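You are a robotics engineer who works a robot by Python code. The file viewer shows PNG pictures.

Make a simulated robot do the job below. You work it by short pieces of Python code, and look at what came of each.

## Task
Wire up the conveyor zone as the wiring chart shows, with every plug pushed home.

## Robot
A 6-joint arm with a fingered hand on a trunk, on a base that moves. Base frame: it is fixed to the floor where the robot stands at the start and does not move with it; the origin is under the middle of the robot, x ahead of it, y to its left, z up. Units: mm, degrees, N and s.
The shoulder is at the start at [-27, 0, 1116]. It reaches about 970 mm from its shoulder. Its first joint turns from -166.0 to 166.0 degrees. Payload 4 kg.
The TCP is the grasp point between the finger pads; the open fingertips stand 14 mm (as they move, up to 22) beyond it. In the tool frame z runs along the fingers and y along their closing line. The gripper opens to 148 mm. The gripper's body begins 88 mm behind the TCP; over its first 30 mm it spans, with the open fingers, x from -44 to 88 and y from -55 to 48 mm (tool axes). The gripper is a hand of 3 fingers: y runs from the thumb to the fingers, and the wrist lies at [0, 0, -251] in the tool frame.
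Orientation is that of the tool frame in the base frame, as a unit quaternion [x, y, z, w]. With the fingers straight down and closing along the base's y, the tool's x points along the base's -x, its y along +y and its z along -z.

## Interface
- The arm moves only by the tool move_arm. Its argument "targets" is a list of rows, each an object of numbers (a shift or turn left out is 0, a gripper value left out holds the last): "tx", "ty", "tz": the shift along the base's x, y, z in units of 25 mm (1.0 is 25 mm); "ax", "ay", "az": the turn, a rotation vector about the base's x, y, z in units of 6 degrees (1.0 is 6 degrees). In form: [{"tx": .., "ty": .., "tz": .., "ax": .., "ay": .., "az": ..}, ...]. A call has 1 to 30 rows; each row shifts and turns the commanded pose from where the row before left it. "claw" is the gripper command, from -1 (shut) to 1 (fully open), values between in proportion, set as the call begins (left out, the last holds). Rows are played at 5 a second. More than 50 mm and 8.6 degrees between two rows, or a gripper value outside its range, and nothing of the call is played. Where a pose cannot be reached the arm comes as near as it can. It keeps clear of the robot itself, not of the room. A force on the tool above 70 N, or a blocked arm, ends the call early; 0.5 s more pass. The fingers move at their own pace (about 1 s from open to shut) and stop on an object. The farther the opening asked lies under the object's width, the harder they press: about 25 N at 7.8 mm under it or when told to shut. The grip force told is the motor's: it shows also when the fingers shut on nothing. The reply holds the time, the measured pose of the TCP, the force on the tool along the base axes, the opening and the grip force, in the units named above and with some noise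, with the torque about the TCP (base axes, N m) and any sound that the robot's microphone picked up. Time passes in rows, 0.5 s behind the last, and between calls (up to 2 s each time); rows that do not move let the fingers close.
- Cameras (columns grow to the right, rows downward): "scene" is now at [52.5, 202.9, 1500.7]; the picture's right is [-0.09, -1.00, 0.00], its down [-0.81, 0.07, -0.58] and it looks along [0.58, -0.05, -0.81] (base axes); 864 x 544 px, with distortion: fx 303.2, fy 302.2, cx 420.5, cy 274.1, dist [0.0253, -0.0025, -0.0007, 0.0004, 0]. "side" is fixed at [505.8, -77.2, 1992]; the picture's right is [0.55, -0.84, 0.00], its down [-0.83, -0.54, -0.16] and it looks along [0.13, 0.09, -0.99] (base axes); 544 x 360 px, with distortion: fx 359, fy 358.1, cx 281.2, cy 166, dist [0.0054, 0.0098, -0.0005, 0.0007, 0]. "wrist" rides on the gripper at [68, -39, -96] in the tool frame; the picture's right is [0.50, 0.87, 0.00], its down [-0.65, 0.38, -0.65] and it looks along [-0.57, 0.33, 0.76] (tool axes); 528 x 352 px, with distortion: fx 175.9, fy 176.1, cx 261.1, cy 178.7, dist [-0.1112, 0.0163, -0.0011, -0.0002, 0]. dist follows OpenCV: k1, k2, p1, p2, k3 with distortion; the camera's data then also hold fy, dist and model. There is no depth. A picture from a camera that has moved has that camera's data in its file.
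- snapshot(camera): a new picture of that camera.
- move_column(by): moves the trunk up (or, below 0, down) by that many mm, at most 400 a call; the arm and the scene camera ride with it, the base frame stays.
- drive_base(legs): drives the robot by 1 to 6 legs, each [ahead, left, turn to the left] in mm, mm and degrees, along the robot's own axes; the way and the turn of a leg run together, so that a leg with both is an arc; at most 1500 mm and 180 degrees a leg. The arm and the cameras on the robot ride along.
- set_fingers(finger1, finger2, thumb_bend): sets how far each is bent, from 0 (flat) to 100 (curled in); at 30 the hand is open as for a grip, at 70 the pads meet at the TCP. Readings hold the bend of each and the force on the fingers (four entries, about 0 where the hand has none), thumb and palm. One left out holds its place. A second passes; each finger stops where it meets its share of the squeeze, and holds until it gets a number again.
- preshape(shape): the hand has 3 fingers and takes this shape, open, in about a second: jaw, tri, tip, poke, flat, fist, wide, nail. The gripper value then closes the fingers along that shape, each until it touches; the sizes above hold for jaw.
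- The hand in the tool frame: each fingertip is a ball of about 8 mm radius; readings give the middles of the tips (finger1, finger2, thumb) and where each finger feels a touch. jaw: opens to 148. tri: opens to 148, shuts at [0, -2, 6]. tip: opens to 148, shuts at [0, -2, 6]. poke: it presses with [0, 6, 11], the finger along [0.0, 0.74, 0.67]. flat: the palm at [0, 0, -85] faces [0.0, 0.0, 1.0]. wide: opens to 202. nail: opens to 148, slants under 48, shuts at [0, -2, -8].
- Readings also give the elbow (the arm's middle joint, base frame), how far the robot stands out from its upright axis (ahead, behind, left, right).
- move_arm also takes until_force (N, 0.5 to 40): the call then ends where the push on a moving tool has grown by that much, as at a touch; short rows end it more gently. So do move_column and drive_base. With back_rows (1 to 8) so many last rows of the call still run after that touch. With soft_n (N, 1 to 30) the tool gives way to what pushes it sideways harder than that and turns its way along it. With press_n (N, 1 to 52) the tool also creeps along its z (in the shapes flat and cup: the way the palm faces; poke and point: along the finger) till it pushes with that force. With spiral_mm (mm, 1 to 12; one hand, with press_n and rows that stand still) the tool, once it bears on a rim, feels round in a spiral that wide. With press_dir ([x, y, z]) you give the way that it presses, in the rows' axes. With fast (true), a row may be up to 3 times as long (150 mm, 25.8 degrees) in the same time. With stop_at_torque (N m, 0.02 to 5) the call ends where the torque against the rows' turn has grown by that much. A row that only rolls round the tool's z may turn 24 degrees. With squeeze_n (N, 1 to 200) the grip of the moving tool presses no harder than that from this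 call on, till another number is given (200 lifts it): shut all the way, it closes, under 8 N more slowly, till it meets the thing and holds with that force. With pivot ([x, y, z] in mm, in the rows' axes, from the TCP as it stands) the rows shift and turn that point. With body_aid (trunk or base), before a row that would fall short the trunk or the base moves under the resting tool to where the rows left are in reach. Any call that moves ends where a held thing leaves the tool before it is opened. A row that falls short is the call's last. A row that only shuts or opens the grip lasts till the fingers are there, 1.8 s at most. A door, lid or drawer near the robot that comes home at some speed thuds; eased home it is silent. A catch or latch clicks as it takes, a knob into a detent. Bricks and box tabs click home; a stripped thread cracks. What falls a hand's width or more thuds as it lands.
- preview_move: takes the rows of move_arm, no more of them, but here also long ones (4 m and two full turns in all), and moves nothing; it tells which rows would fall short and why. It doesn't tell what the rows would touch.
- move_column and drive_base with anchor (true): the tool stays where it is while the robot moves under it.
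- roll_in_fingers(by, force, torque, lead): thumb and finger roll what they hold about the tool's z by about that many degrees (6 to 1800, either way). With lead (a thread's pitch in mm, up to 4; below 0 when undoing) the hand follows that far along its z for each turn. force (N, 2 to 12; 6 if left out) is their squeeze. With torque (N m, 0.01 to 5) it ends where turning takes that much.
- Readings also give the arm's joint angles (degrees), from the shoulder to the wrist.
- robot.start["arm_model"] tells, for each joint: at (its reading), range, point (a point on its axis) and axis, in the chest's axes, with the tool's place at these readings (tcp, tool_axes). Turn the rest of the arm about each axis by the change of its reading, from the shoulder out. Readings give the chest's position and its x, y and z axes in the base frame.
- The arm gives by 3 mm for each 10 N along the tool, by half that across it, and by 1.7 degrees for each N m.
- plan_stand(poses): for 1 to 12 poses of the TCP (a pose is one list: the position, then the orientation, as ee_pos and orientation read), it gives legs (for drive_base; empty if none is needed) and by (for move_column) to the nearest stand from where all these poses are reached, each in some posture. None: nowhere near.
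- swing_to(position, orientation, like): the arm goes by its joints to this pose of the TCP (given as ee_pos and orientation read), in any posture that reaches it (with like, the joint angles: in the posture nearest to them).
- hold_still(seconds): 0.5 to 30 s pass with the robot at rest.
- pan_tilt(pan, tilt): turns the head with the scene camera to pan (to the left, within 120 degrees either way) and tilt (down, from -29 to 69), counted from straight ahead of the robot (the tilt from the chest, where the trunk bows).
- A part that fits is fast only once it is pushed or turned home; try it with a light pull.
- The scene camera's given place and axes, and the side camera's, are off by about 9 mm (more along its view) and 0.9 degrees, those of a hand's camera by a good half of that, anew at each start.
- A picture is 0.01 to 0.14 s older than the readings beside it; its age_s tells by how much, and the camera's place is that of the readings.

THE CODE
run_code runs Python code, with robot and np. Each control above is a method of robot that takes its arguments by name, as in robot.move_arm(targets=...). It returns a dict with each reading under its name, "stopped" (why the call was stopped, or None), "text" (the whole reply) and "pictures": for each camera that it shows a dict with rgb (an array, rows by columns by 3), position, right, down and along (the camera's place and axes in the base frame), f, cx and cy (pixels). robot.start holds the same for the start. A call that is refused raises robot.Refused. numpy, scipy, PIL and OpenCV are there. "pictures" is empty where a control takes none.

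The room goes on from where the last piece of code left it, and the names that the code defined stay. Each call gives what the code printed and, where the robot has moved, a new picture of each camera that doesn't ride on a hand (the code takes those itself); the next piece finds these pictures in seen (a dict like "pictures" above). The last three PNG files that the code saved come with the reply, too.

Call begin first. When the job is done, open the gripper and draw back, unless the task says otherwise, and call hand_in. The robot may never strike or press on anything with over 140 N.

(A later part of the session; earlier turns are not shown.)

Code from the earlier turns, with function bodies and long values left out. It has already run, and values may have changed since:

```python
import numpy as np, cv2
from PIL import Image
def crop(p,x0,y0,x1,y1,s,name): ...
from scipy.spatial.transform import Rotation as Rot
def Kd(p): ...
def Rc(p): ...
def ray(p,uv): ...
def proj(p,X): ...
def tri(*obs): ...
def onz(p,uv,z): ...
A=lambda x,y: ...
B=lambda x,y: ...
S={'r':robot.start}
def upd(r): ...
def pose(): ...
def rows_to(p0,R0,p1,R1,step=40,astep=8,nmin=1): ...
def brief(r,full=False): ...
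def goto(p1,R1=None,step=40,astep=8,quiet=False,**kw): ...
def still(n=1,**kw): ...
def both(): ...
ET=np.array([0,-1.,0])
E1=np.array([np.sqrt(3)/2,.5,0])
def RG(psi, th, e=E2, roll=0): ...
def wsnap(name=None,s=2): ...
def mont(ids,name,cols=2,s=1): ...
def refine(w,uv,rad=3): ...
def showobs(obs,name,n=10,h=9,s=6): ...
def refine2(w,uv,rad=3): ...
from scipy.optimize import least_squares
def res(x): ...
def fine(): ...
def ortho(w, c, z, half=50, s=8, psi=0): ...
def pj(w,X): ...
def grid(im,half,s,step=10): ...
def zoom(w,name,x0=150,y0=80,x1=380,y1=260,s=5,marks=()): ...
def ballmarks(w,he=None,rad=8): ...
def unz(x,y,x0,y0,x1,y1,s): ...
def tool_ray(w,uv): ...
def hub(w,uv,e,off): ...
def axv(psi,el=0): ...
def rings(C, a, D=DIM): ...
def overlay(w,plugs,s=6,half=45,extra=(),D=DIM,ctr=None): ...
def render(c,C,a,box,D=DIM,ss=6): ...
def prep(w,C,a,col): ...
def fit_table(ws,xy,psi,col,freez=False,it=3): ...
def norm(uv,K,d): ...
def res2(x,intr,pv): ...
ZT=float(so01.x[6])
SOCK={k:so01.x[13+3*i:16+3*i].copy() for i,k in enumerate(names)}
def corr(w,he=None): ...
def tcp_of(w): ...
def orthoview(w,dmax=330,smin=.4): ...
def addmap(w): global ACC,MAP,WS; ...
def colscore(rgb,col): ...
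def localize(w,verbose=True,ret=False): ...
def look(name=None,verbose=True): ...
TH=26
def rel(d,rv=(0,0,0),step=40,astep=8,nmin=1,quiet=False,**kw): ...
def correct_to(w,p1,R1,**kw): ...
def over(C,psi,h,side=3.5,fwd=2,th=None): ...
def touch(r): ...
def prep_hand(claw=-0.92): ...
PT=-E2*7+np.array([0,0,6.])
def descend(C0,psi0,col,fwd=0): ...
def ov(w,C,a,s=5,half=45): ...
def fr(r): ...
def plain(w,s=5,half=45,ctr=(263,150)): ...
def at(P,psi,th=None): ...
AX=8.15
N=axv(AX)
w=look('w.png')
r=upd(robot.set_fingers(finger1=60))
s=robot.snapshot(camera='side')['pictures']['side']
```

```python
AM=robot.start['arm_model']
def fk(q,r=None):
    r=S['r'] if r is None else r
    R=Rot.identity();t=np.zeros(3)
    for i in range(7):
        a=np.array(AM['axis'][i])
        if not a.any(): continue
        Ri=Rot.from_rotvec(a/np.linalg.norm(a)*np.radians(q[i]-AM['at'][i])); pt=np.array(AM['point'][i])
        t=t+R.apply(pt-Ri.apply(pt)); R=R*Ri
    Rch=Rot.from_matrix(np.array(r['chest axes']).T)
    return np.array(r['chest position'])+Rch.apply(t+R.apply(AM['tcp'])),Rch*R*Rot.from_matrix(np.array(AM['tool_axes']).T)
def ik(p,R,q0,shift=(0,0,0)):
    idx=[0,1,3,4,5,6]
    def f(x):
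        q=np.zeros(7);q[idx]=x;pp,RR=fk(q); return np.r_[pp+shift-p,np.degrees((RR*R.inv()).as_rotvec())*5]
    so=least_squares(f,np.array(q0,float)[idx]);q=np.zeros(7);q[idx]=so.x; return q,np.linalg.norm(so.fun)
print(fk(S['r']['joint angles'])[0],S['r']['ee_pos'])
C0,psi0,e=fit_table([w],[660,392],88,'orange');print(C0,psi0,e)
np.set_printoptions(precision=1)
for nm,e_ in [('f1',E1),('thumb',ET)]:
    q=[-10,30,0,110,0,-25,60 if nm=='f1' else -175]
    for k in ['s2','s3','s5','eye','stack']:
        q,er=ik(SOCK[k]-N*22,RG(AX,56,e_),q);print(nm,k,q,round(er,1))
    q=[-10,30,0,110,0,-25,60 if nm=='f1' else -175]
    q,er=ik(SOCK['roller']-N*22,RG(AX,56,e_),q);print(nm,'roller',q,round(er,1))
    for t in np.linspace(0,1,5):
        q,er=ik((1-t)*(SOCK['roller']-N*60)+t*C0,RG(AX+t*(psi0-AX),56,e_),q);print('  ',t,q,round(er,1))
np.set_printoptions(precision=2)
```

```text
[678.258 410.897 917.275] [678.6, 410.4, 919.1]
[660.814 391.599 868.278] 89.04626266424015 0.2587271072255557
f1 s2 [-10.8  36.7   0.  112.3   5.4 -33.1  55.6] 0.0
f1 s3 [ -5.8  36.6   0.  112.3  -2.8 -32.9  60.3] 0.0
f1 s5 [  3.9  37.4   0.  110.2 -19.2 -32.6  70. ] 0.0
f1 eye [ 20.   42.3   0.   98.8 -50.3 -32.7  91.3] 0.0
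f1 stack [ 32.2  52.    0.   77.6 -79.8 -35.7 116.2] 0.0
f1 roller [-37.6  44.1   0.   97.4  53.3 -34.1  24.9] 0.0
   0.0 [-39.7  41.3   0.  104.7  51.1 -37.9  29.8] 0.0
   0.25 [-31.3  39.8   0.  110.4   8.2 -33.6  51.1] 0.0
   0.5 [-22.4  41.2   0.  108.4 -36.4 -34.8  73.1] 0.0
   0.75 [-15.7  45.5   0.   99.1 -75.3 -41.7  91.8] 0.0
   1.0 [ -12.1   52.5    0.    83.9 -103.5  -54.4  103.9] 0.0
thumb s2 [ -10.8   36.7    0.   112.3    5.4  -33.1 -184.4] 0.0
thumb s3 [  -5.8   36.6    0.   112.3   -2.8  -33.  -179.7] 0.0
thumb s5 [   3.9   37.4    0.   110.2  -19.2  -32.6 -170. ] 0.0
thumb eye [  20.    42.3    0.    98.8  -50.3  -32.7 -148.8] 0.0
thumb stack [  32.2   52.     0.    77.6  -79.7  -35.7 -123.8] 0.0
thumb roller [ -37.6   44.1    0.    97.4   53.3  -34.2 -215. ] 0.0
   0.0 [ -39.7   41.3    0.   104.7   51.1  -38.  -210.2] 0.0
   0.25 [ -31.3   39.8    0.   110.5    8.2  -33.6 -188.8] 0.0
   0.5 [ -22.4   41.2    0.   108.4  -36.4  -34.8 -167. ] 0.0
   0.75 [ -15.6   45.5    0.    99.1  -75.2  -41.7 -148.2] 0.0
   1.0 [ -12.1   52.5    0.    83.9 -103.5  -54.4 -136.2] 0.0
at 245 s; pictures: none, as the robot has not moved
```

```python
goto([620,380,1000]); goto([560,330,1120])
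r=upd(robot.preshape(shape='tri')); r=still(3,claw=-0.45)
Rt=RG(60,56,E1); pt=np.array([600,360,1050.])
q,er=ik(pt,Rt,[-15,35,0,100,-60,-45,85]);print(q,er)
r=upd(robot.swing_to(position=list(pt),orientation=list(Rt.as_quat()),like=list(q))); brief(r,True)
```

```text
t 246.1 pos [619.9, 380.2, 1000.4] q [0.1, 0.969, 0.094, 0.205] F [0.2, -0.5, -0.7] T [0.02, 0.0, -0.01] w 18.0 gf 0.1 stop None
t 247.3 pos [561.3, 331.1, 1120.3] q [0.099, 0.969, 0.094, 0.205] F [0.2, -0.1, 0.2] T [-0.01, 0.03, 0.0] w 18.0 gf 0.0 stop None
[-17.09  15.42   0.   120.02 -75.93 -34.01 103.5 ] 2.92658053531009e-13
t 253.9 pos [600.5, 359.3, 1049.2] q [0.624, 0.625, 0.454, -0.121] F [-0.2, -0.6, 0.8] T [-0.01, 0.0, -0.03] w 40.1 gf 0.2 stop None
   bend [59.0, 59.0, 59.0] ff [0.0, 0.1, 0.0, 0.1, 0.0, 0.1] tips [[23.9, 13.7, 6.2], [-25.1, 14.5, 6.0], [-0.5, -28.0, 6.3]] J [-17.3, 15.4, 0.0, 120.4, -75.0, -33.8, 102.6]
at 254 s; pictures: scene, side
```

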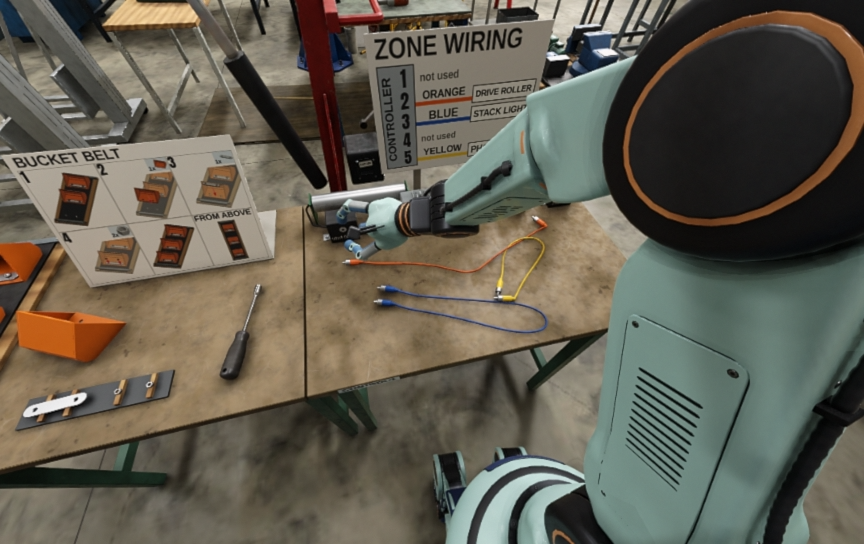

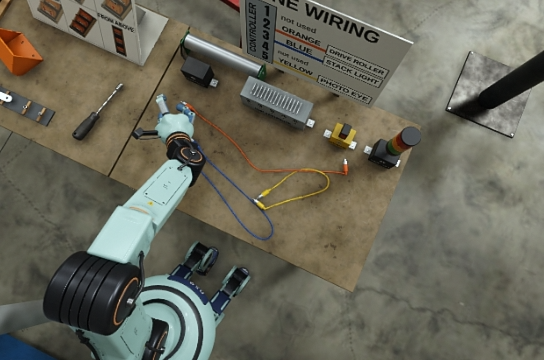

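```python
TH=55; EC=E1
def over3(C,psi,h,r_=19,fwd=-4,side=0):
    R=RG(psi,TH,EC); pt=-EC*r_/2+np.array([0,0,6.])
    return np.array([C[0],C[1],ZT+8+h])+axv(psi)*fwd-axv(psi+90)*side-R.apply(pt),R
r=still(2,claw=-0.66)
goto(*over3(C0,psi0,90),step=25); goto(*over3(C0,psi0,28),step=15); brief(S['r'],True)
w=look('w.png'); C,psi,e=fit_table([w],C0,psi0,'orange');print(C,psi,e)
Image.fromarray(ov(w,C,axv(psi),7,60)).save('a.png')
```

```text
t 256.7 pos [660.1, 389.3, 970.1] q [0.449, 0.765, 0.4, -0.232] F [0.0, -1.1, -1.2] T [-0.03, -0.01, 0.01] w 25.9 gf 0.1 stop None
t 258.0 pos [660.0, 388.0, 908.4] q [0.451, 0.764, 0.403, -0.224] F [0.8, -0.8, 0.1] T [0.03, -0.02, -0.03] w 25.9 gf 0.2 stop None
t 258.0 pos [660.0, 388.0, 908.4] q [0.451, 0.764, 0.403, -0.224] F [0.8, -0.8, 0.1] T [0.03, -0.02, -0.03] w 25.9 gf 0.2 stop None
   bend [63.0, 63.0, 63.0] ff [0.0, 0.1, 0.0, 0.0, 0.1, 0.1] tips [[18.3, 10.5, 6.2], [-18.1, 9.6, 5.2], [-0.6, -20.3, 6.5]] J [-12.2, 47.3, 0.0, 86.2, -106.0, -54.2, 107.6]
loc n 64 e [-0.06  1.15 -0.16  0.03  0.06 -0.11] res 0.13
[678.31 399.22 868.28] 51.58449707575289 0.5996703240823226
at 259 s; pictures: scene, side, w.png, a.png
```

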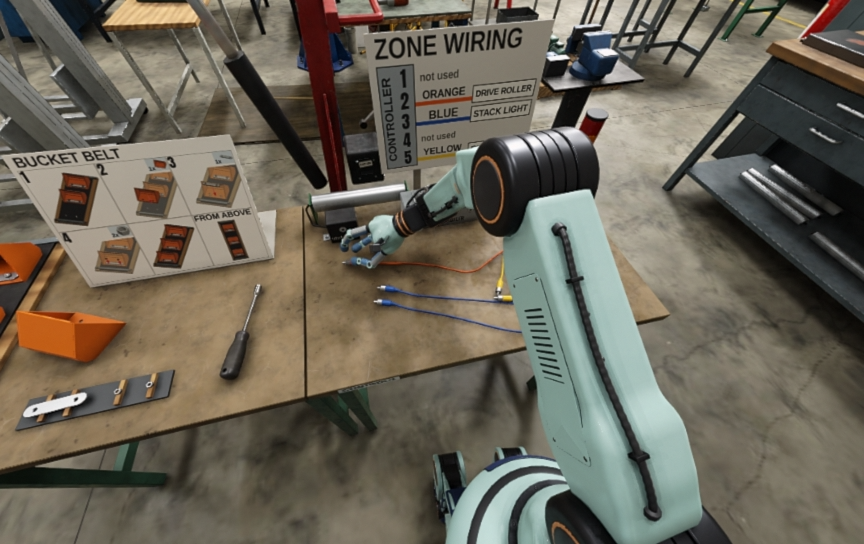

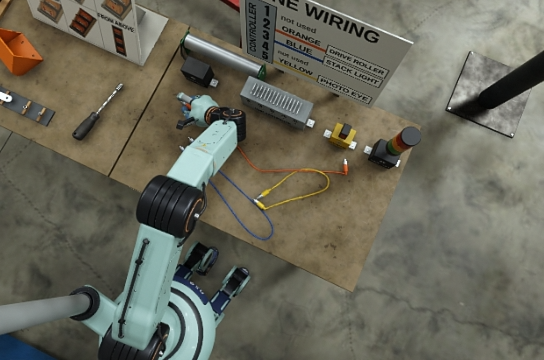

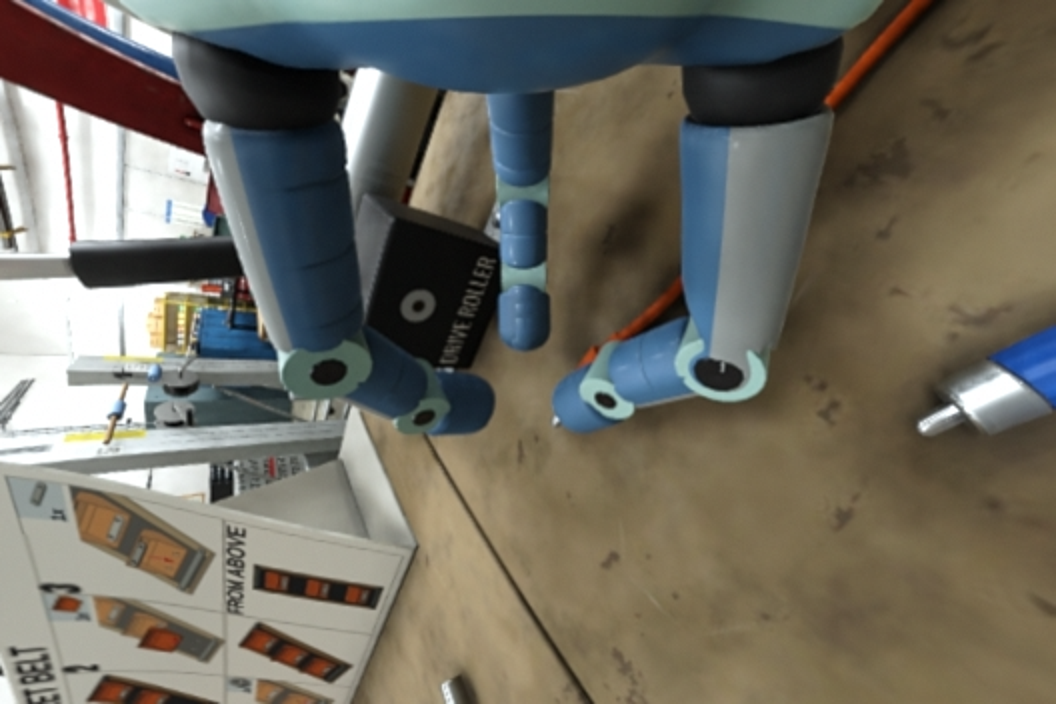

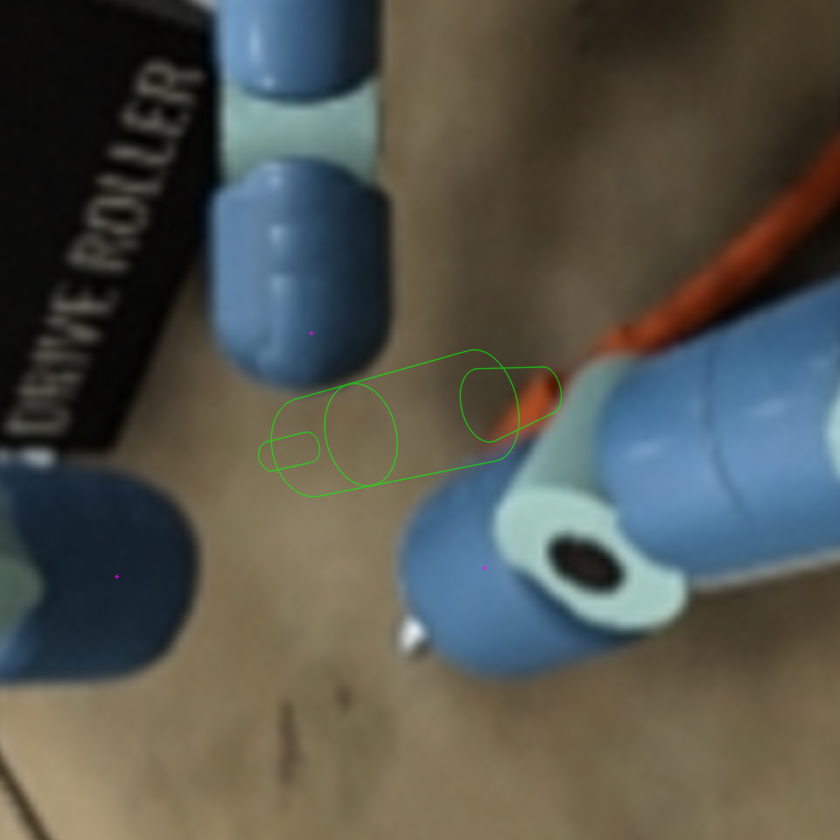

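```python
ims=[ov(w,C0,axv(psi0),5,55)]
correct_to(w,*over3(C0,psi0,10,21),step=6); w=look(); ims.append(ov(w,C0,axv(psi0),5,55))
correct_to(w,*over3(C0,psi0,4,21),step=3)
r=rel([0,0,-8],step=1,until_force=1.5); print(r['finger forces'],touch(r))
w=look('w.png'); p,R=tcp_of(w); print(p+R.apply(w['tips'])); ims.append(ov(w,C0,axv(psi0),5,55))
Image.fromarray(np.hstack(ims)).save('a.png')
```

```text
t 259.8 pos [662.2, 387.2, 890.5] q [0.448, 0.766, 0.402, -0.228] F [-0.8, 0.9, 0.1] T [0.01, -0.01, 0.0] w 25.9 gf 0.1 stop None
loc n 52 e [-1.76  1.64 -0.12  0.01  0.08 -0.22] res 0.15
t 261.1 pos [660.7, 387.7, 883.1] q [0.448, 0.766, 0.402, -0.228] F [-0.2, 0.5, 0.3] T [0.01, 0.01, 0.0] w 25.9 gf 0.0 stop None
t 262.9 pos [660.7, 387.7, 880.0] q [0.449, 0.765, 0.402, -0.227] F [-0.1, -1.2, -0.4] T [-0.01, 0.0, 0.01] w 26.0 gf 0.0 stop stopped in row 6: the force on the tool changed by as much as was asked; the commanded pose now lies on the row's line, as far along as the tool got
[0.1, 0.0, 0.0, 0.0, 0.4, 0.0] ['touch: [-, -, [-4.4, -21.6, 15.6]]']
loc n 44 e [-0.72 -0.01  0.2   0.04  0.01 -0.13] res 0.14
[[660.61 406.06 895.03]
 [677.81 386.66 869.45]
 [643.18 388.35 868.79]]
at 263 s; pictures: scene, side, w.png, a.png
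```

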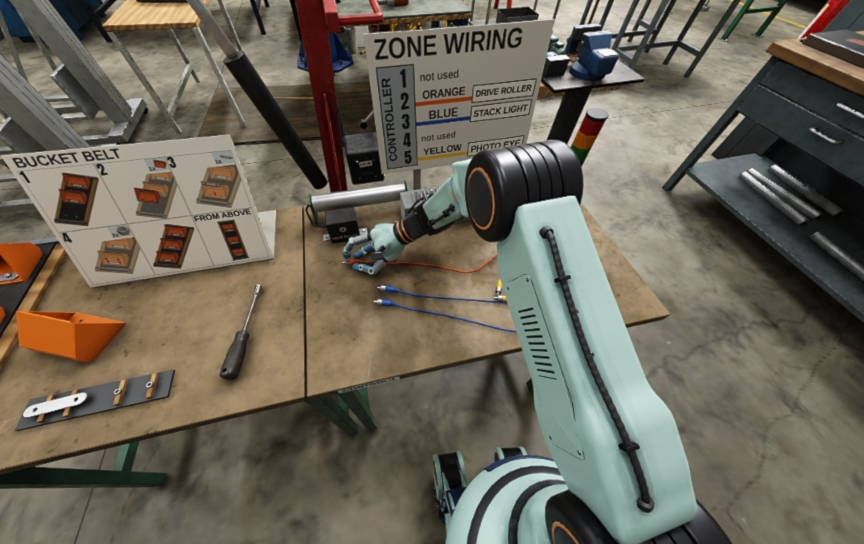

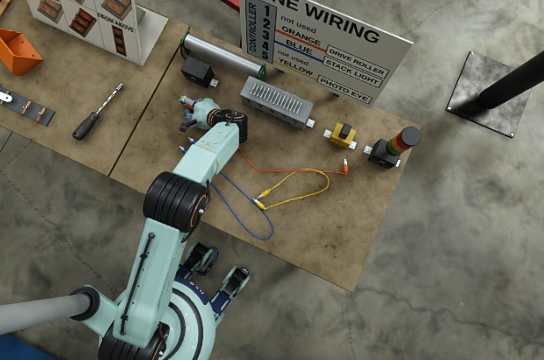

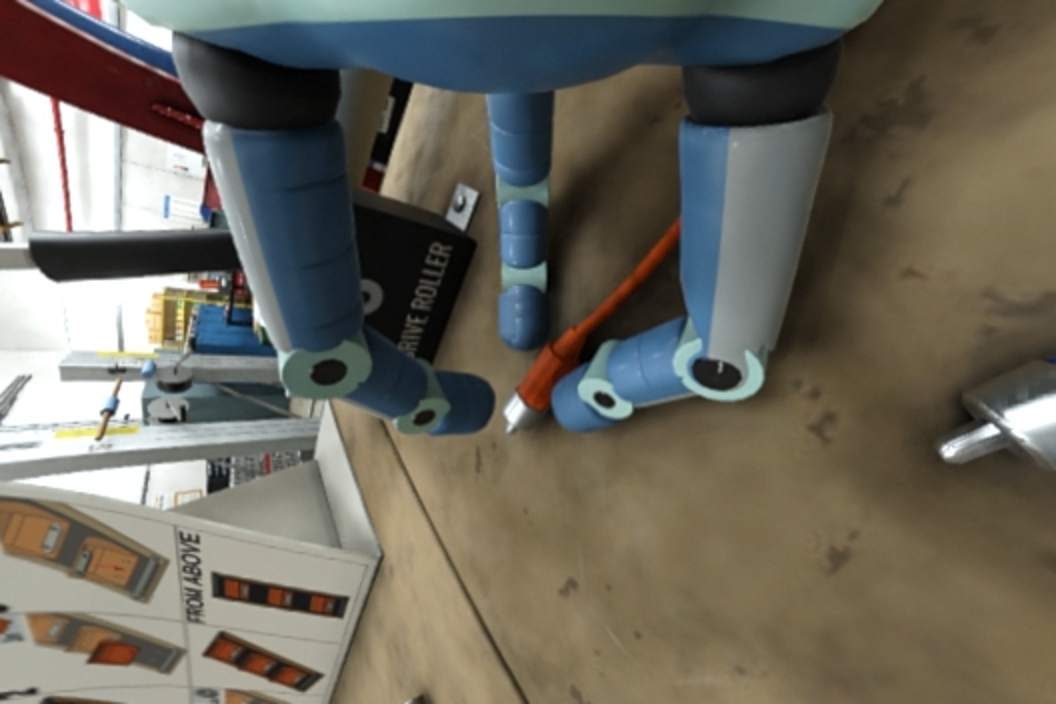

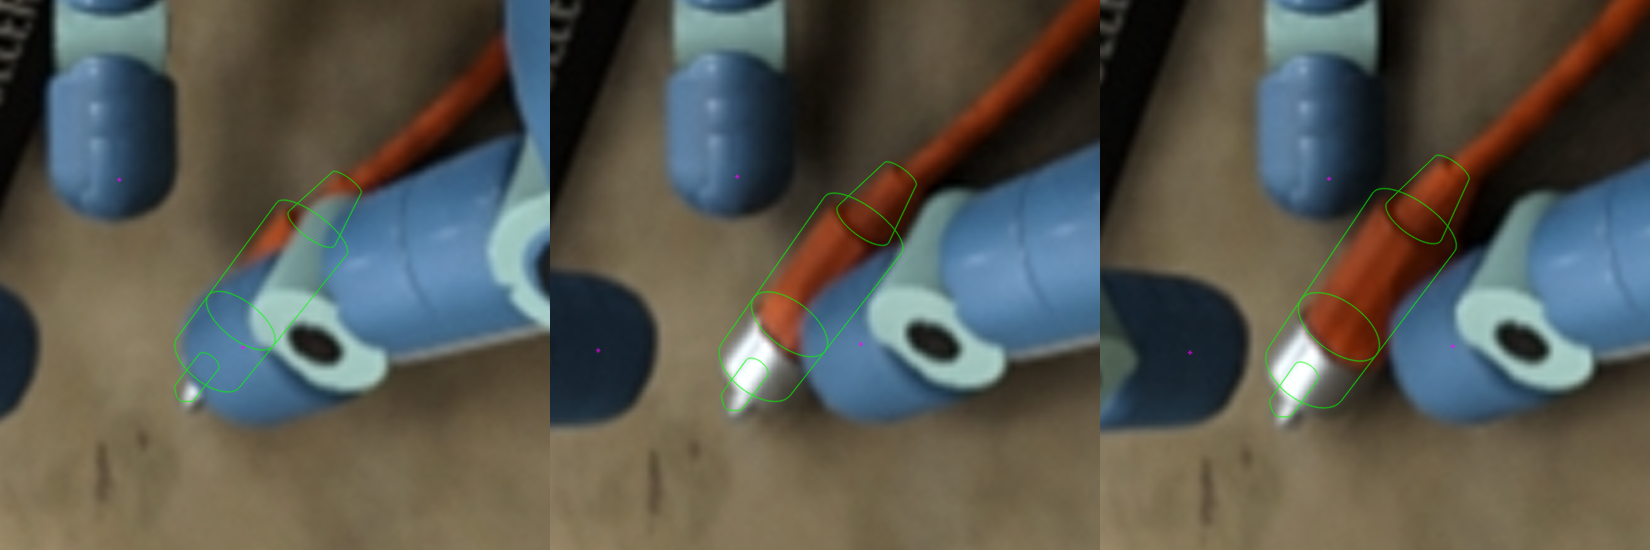

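```python
r=still(3,claw=-0.8); brief(r,True)
r=rel([0,0,-5],step=1,until_force=1.5); print(r['finger forces'],touch(r))
w=look(); p,R=tcp_of(w); print(p+R.apply(w['tips'])); ims=[ov(w,C0,axv(psi0),5,55)]
r=still(5,claw=-1,squeeze_n=10); brief(r,True); print(touch(r))
w=look(); p,R=tcp_of(w); print(p+R.apply(w['tips'])); ims.append(ov(w,C0,axv(psi0),5,55))
r=upd(robot.hold_still(seconds=2)); brief(r,True); print(touch(r))
w=look(); p,R=tcp_of(w); print(p+R.apply(w['tips'])); ims.append(ov(w,C0,axv(psi0),5,55))
Image.fromarray(np.hstack(ims)).save('a.png')
```

```text
t 264.7 pos [660.8, 387.8, 879.9] q [0.449, 0.765, 0.402, -0.227] F [0.1, 1.0, 0.3] T [0.03, 0.0, -0.02] w 14.4 gf 3.4 stop None
   bend [72.0, 67.0, 66.0] ff [0.0, 3.3, 0.0, 0.0, 3.5, 0.0] tips [[5.4, 3.3, 2.8], [-12.2, 7.5, 4.9], [-0.6, -13.5, 4.6]] J [-12.0, 50.7, 0.0, 84.6, -105.1, -54.1, 105.3]
t 265.8 pos [660.7, 387.6, 879.6] q [0.448, 0.766, 0.402, -0.227] F [0.4, 0.4, 1.5] T [0.02, 0.0, -0.01] w 15.4 gf 1.8 stop stopped in row 3: the force on the tool changed by as much as was asked; the commanded pose now lies on the row's line, as far along as the tool got
[0.0, 1.3, 0.0, 0.1, 1.3, 0.1] ['touch: [-, [-12.4, 2.6, 6.2], [-4.9, -9.5, 6.6]]']
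loc n 48 e [ 0.3   1.31 -0.23  0.03 -0.02 -0.07] res 0.16
[[660.24 398.2  888.87]
 [674.43 388.56 870.9 ]
 [648.   390.58 871.93]]
t 267.7 pos [660.8, 387.7, 879.5] q [0.448, 0.766, 0.402, -0.227] F [0.1, -1.5, 0.7] T [-0.03, 0.0, -0.02] w 12.5 gf 5.0 stop None
   bend [73.0, 68.0, 67.0] ff [0.0, 5.0, 0.1, 0.0, 4.8, 0.0] tips [[4.0, 1.6, 1.4], [-11.1, 8.0, 4.8], [0.7, -12.2, 4.7]] J [-12.0, 50.8, 0.0, 84.6, -105.1, -54.1, 105.3]
['touch: [-, [-11.1, 1.8, 6.0], [-4.5, -8.3, 6.2]]']
loc n 47 e [ 0.3   1.21 -0.19  0.05 -0.02 -0.05] res 0.14
[[659.91 394.8  884.72]
 [673.77 388.73 872.88]
 [649.75 389.67 873.65]]
t 270.2 pos [660.9, 387.6, 879.7] q [0.448, 0.765, 0.403, -0.227] F [1.0, 0.2, 2.1] T [-0.02, -0.06, -0.01] w 12.9 gf 7.0 stop None
   bend [72.0, 68.0, 67.0] ff [0.1, 6.1, 0.0, 0.0, 5.3, 0.0] tips [[5.1, 2.2, 0.6], [-11.0, 8.8, 4.9], [0.7, -12.2, 4.7]] J [-12.0, 50.8, 0.0, 84.6, -105.1, -54.1, 105.3]
['touch: [-, [-10.7, 1.8, 5.6], [-5.0, -8.4, 5.7]]']
loc n 47 e [ 0.41  1.33 -0.24  0.01 -0.01 -0.03] res 0.13
[[659.98 392.56 884.93]
 [673.73 389.78 873.78]
 [649.69 389.75 873.53]]
at 271 s; pictures: scene, side, a.png
```

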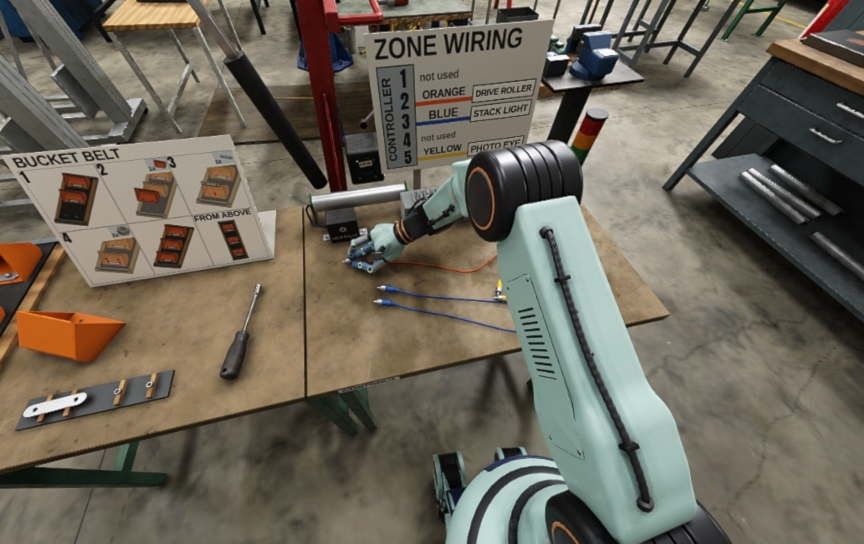

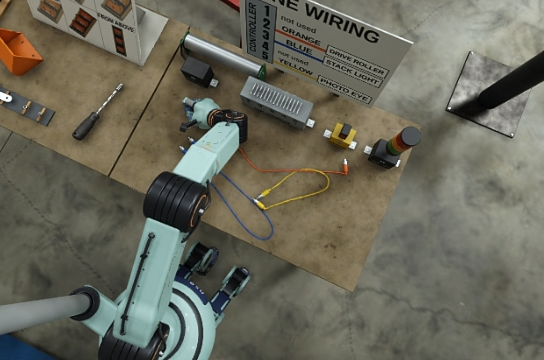

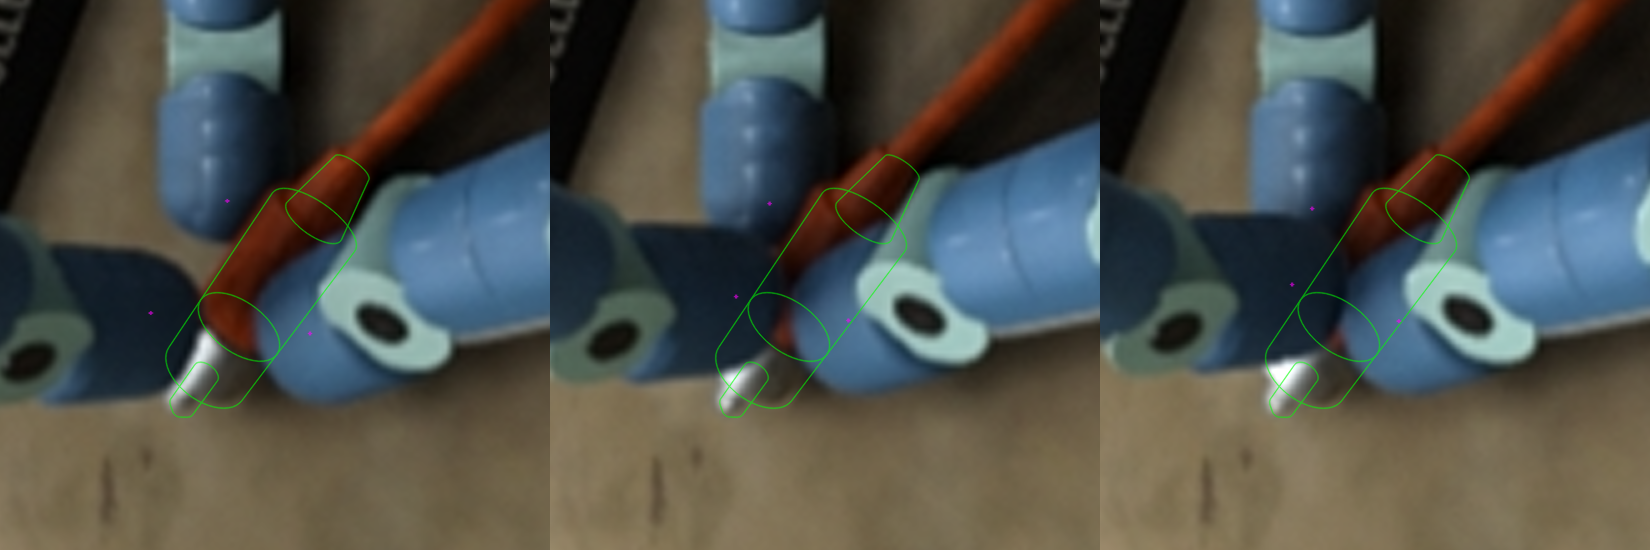

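```python
r=still(3,claw=-0.66); brief(r,True)
w=look(); p,R=tcp_of(w); print(p,p+R.apply(w['tips'])); ims=[ov(w,C0,axv(psi0),5,55)]
r=rel([0,0,-3.5],step=1); brief(r,True); print(touch(r))
r=still(6,claw=-1,squeeze_n=16); brief(r,True); print(touch(r))
w=look(); p,R=tcp_of(w); print(p,p+R.apply(w['tips'])); ims.append(ov(w,C0,axv(psi0),5,55))
r=upd(robot.hold_still(seconds=2)); brief(r,True); print(touch(r))
w=look(); p,R=tcp_of(w); print(p+R.apply(w['tips'])); ims.append(ov(w,C0,axv(psi0),5,55))
Image.fromarray(np.hstack(ims)).save('a.png')
```

```text
t 272.1 pos [660.8, 387.5, 879.8] q [0.449, 0.765, 0.402, -0.226] F [1.1, -1.1, 2.5] T [-0.02, 0.02, -0.01] w 25.8 gf 0.0 stop None
   bend [64.0, 63.0, 63.0] ff [0.0, 0.1, 0.0, 0.0, 1.5, 0.0] tips [[17.5, 10.0, 6.1], [-18.0, 10.2, 6.0], [0.3, -20.0, 6.1]] J [-12.0, 50.8, 0.0, 84.6, -105.1, -54.1, 105.3]
loc n 44 e [ 0.29  1.27 -0.2   0.04 -0.02 -0.04] res 0.12
[660.53 388.66 880.99] [[660.51 405.61 894.05]
 [678.37 387.31 868.99]
 [643.07 388.34 869.48]]
t 273.9 pos [661.4, 387.2, 880.3] q [0.448, 0.765, 0.403, -0.229] F [-1.5, -1.4, 11.2] T [0.02, 0.19, 0.06] w 24.3 gf 0.1 stop None
t 273.9 pos [661.4, 387.2, 880.3] q [0.448, 0.765, 0.403, -0.229] F [-1.5, -1.4, 11.2] T [0.02, 0.19, 0.06] w 24.3 gf 0.1 stop None
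   bend [64.0, 63.0, 64.0] ff [0.0, 0.7, 0.0, 0.1, 9.9, 0.0] tips [[17.8, 10.0, 6.4], [-16.7, 9.9, 5.6], [0.5, -19.3, 6.3]] J [-12.0, 51.0, 0.0, 84.3, -105.2, -54.4, 105.5]
['touch: [-, [-25.0, 9.4, 10.6], [-4.4, -21.0, 15.0]]']
t 275.6 pos [661.0, 387.3, 877.1] q [0.447, 0.765, 0.403, -0.228] F [0.6, 0.8, 5.3] T [0.1, -0.02, -0.01] w 12.6 gf 9.4 stop None
   bend [70.0, 68.0, 66.0] ff [6.6, 4.7, 0.0, 0.1, 4.3, 0.0] tips [[6.3, 2.8, 4.4], [-11.1, 8.6, 4.8], [-0.6, -13.0, 5.3]] J [-12.0, 51.2, 0.0, 84.3, -104.9, -54.2, 105.0]
['touch: [[3.0, 3.2, 13.6], [-10.1, 3.2, 4.6], [-4.0, -8.9, 5.2]]']
loc n 47 e [-0.88  1.32 -0.23  0.    0.03 -0.04] res 0.15
[660.79 388.94 878.99] [[660.61 395.54 881.1 ]
 [673.33 389.65 872.52]
 [649.97 389.13 871.57]]
t 278.1 pos [661.0, 386.9, 880.6] q [0.449, 0.765, 0.401, -0.23] F [-0.9, 0.1, 8.8] T [0.06, 0.02, 0.0] w 10.0 gf 5.6 stop None
   bend [72.0, 70.0, 67.0] ff [0.0, 6.8, 0.1, 0.1, 7.7, 0.0] tips [[2.5, 0.7, 3.9], [-6.6, 9.7, 4.1], [-0.2, -10.5, 4.2]] J [-12.0, 51.0, 0.0, 84.2, -105.5, -54.3, 106.0]
['touch: [-, [-5.4, 4.3, 8.1], [-1.7, -6.5, 4.7]]']
loc n 49 e [-0.17  0.23  0.29  0.07 -0.02 -0.05] res 0.15
[[660.36 393.63 881.23]
 [672.38 390.34 877.06]
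 [651.39 388.53 873.63]]
at 279 s; pictures: scene, side, a.png
```

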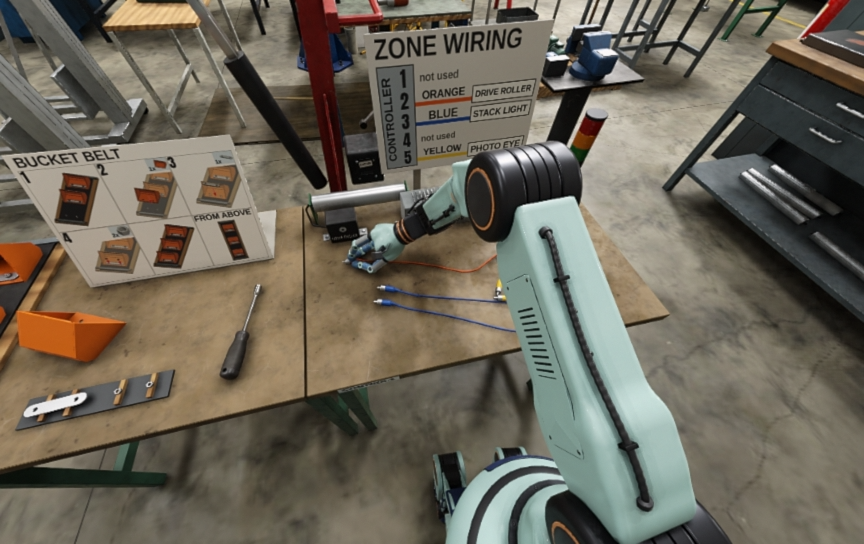

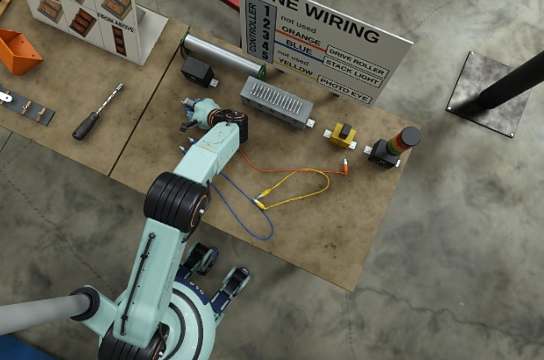

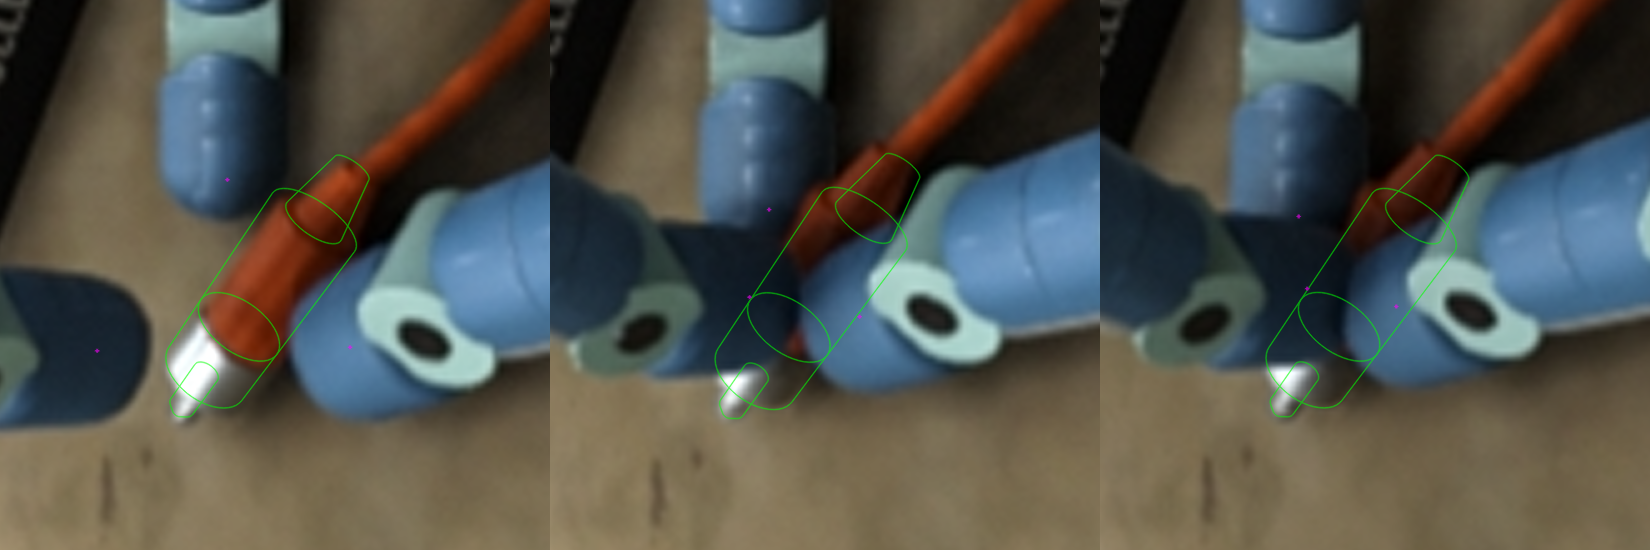

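```python
rel([0,0,3],step=1.5,claw=-0.66,squeeze_n=200); r=still(2); brief(r,True)
w=look(); p,R=tcp_of(w); print(p,p+R.apply(w['tips'])); ims=[ov(w,C0,axv(psi0),5,55)]
r=upd(robot.set_fingers(finger1=64,finger2=65,thumb_bend=65)); brief(r,True); print(touch(r))
r=rel([0,0,-5],step=1,until_force=4); print(r['finger forces'],touch(r))
w=look(); p,R=tcp_of(w); print(p,p+R.apply(w['tips'])); ims.append(ov(w,C0,axv(psi0),5,55))
Image.fromarray(np.hstack(ims)).save('a.png')
```

```text
t 279.5 pos [660.0, 388.2, 878.4] q [0.451, 0.765, 0.399, -0.229] F [0.9, -0.1, 0.8] T [-0.02, 0.01, 0.0] w 23.8 gf 0.1 stop None
t 280.5 pos [661.5, 387.1, 880.7] q [0.451, 0.765, 0.399, -0.229] F [0.3, -1.1, 4.1] T [0.03, 0.06, 0.02] w 24.1 gf 0.0 stop None
   bend [64.0, 63.0, 64.0] ff [0.0, 0.0, 0.0, 0.1, 3.4, 0.1] tips [[18.4, 9.7, 6.1], [-16.4, 9.5, 6.1], [-0.3, -18.6, 6.0]] J [-12.0, 51.0, 0.0, 84.1, -105.8, -54.3, 106.4]
loc n 45 e [-0.34  1.11  0.63  0.07  0.01 -0.07] res 0.15
[661.2  388.63 880.71] [[660.76 405.58 894.21]
 [677.54 387.93 869.35]
 [644.19 388.3  869.17]]
t 282.3 pos [661.4, 387.1, 880.7] q [0.449, 0.766, 0.398, -0.23] F [-0.5, -1.5, 4.0] T [0.03, 0.08, -0.02] w 20.3 gf 2.0 stop None
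   bend [64.0, 66.0, 61.0] ff [0.1, 0.1, 0.0, 0.0, 3.3, 0.0] tips [[16.8, 10.4, 6.3], [-13.3, 8.0, 6.2], [0.2, -21.0, 5.8]] J [-12.0, 51.0, 0.0, 84.1, -105.8, -54.3, 106.4]
['touch: [-, -, [-4.8, -23.3, 14.0]]']
t 283.7 pos [660.4, 387.2, 879.2] q [0.45, 0.765, 0.399, -0.23] F [-0.6, -0.6, 1.9] T [0.01, 0.0, -0.03] w 16.3 gf 1.3 stop stopped in row 4: the force on the tool changed by as much as was asked; the commanded pose now lies on the row's line, as far along as the tool got
[0.0, 0.2, 0.1, 0.1, 1.9, 0.0] ['touch: [-, -, [-4.6, -18.8, 14.5]]']
loc n 45 e [-0.29  1.14  0.58  0.07  0.03 -0.05] res 0.15
[660.57 389.13 880.06] [[661.52 405.63 892.59]
 [675.68 388.71 869.92]
 [645.63 389.99 868.4 ]]
at 284 s; pictures: scene, side, a.png
```

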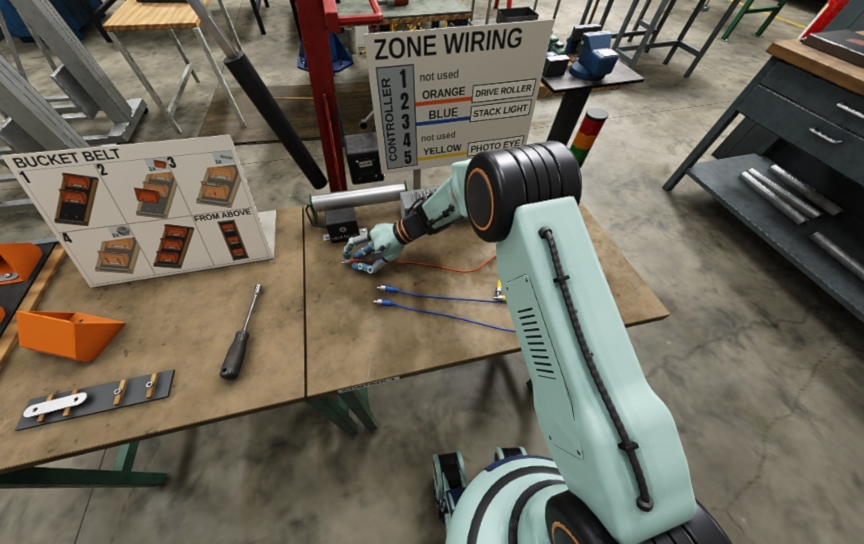

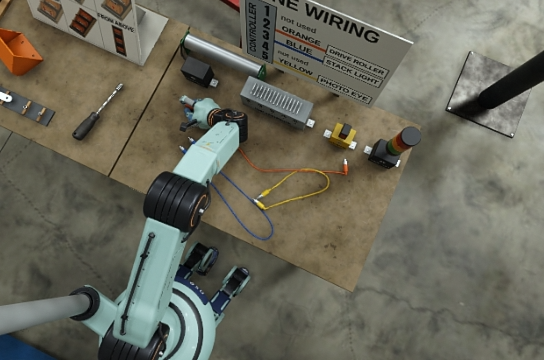

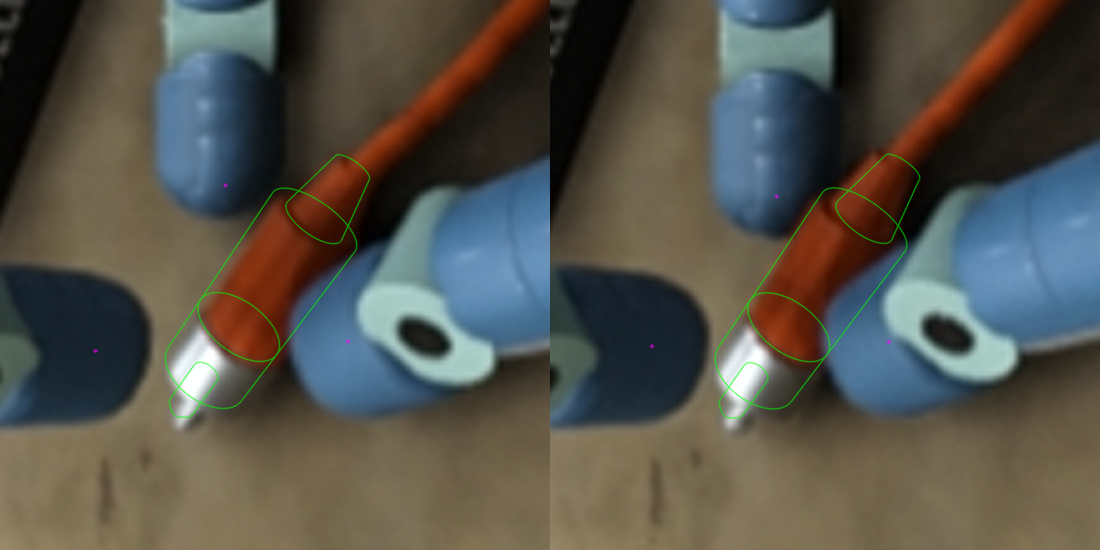

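```python
rel([0,0,0.7],axv(psi0)*2)
r=upd(robot.set_fingers(finger2=66,thumb_bend=66)); brief(r,True); print(touch(r))
r=rel([0,0,-4],step=.7,until_force=2.5); print(r['finger forces'],touch(r))
w=look(); p,R=tcp_of(w); print(p,p+R.apply(w['tips'])); ims=[ov(w,C0,axv(psi0),5,55)]
for b in [67,67.5]:
    r=upd(robot.set_fingers(finger2=b,thumb_bend=b)); brief(r,True); print(touch(r))
    w=look(); p,R=tcp_of(w); print(p+R.apply(w['tips'])); ims.append(ov(w,C0,axv(psi0),5,55)); brief(S['r'],True)
Image.fromarray(np.hstack(ims)).save('a.png')
```

```text
t 284.8 pos [660.4, 387.2, 880.0] q [0.455, 0.762, 0.393, -0.242] F [-0.4, -0.5, 0.8] T [-0.02, 0.02, 0.03] w 17.2 gf 0.7 stop None
t 286.0 pos [660.2, 387.2, 879.8] q [0.456, 0.761, 0.393, -0.242] F [0.6, 0.1, 0.5] T [-0.01, -0.01, 0.0] w 16.8 gf 1.2 stop None
   bend [64.0, 67.0, 65.0] ff [0.0, 1.5, 0.1, 0.1, 1.7, 0.0] tips [[16.8, 10.4, 6.3], [-11.4, 7.0, 6.0], [0.2, -17.0, 5.2]] J [-11.9, 51.5, 0.0, 83.0, -107.0, -55.3, 108.9]
['touch: [-, [-10.0, -0.7, 5.5], [-2.6, -11.8, 6.7]]']
t 287.5 pos [662.3, 387.4, 879.0] q [0.455, 0.762, 0.393, -0.241] F [1.6, 0.6, 3.4] T [0.01, -0.1, 0.0] w 17.3 gf 2.3 stop stopped in row 5: the force on the tool changed by as much as was asked; the commanded pose now lies on the row's line, as far along as the tool got
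[0.0, 4.4, 0.0, 0.0, 0.5, 0.0] ['touch: [-, [-19.8, 5.1, 9.7], [-4.0, -12.5, 6.9]]']
loc n 51 e [-1.41  0.5  -0.79 -0.    0.03 -0.12] res 0.15
[660.68 388.74 878.65] [[662.   405.22 891.18]
 [677.98 390.55 869.1 ]
 [648.01 389.98 869.82]]
t 289.6 pos [661.0, 387.0, 878.2] q [0.456, 0.761, 0.393, -0.241] F [0.5, 0.1, -0.8] T [-0.03, -0.02, 0.01] w 14.7 gf 6.1 stop None
   bend [64.0, 67.0, 67.0] ff [0.0, 6.7, 0.0, 0.0, 6.5, 0.0] tips [[16.8, 10.4, 6.3], [-11.9, 6.4, 5.7], [-0.4, -15.2, 5.5]] J [-12.0, 51.6, 0.0, 82.9, -107.0, -55.3, 108.9]
['touch: [-, [-9.8, 2.0, 5.9], [-4.1, -9.3, 6.0]]']
loc n 50 e [-0.01  1.43  0.77  0.07  0.01 -0.15] res 0.14
[[661.92 405.85 891.76]
 [672.62 389.6  868.9 ]
 [647.53 390.83 869.85]]
t 290.1 pos [661.1, 387.1, 878.2] q [0.456, 0.761, 0.393, -0.241] F [-0.8, -0.1, -0.1] T [0.0, -0.01, -0.01] w 14.5 gf 6.8 stop None
   bend [64.0, 67.0, 67.0] ff [0.0, 6.6, 0.0, 0.0, 6.5, 0.0] tips [[16.8, 10.4, 6.3], [-13.0, 6.8, 6.0], [0.0, -14.7, 6.7]] J [-12.0, 51.6, 0.0, 82.9, -107.0, -55.3, 108.9]
t 291.0 pos [661.1, 386.9, 878.4] q [0.456, 0.761, 0.393, -0.241] F [-0.1, 0.2, 0.8] T [0.0, 0.0, -0.01] w 13.4 gf 4.0 stop None
   bend [64.0, 66.0, 68.0] ff [0.1, 4.6, 0.0, 0.0, 4.7, 0.0] tips [[16.8, 10.4, 6.3], [-12.4, 9.0, 8.2], [-0.1, -12.8, 6.6]] J [-12.0, 51.6, 0.0, 82.9, -107.0, -55.3, 108.9]
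['touch: [-, [-10.3, 2.5, 7.9], [-4.2, -8.6, 8.6]]']
loc n 50 e [-0.01  1.43  0.76  0.05  0.02 -0.12] res 0.15
[[662.   405.99 892.07]
 [674.58 388.87 869.51]
 [646.92 388.13 871.52]]
t 291.5 pos [661.1, 387.2, 878.4] q [0.456, 0.761, 0.393, -0.242] F [-0.2, 1.0, 1.4] T [0.02, -0.02, 0.02] w 15.3 gf 1.9 stop None
   bend [64.0, 66.0, 65.0] ff [0.0, 3.0, 0.0, 0.0, 1.6, 0.0] tips [[16.8, 10.4, 6.3], [-14.1, 8.3, 5.1], [-0.1, -15.6, 3.6]] J [-12.0, 51.6, 0.0, 82.9, -106.9, -55.3, 108.9]
at 292 s; pictures: scene, side, a.png
```

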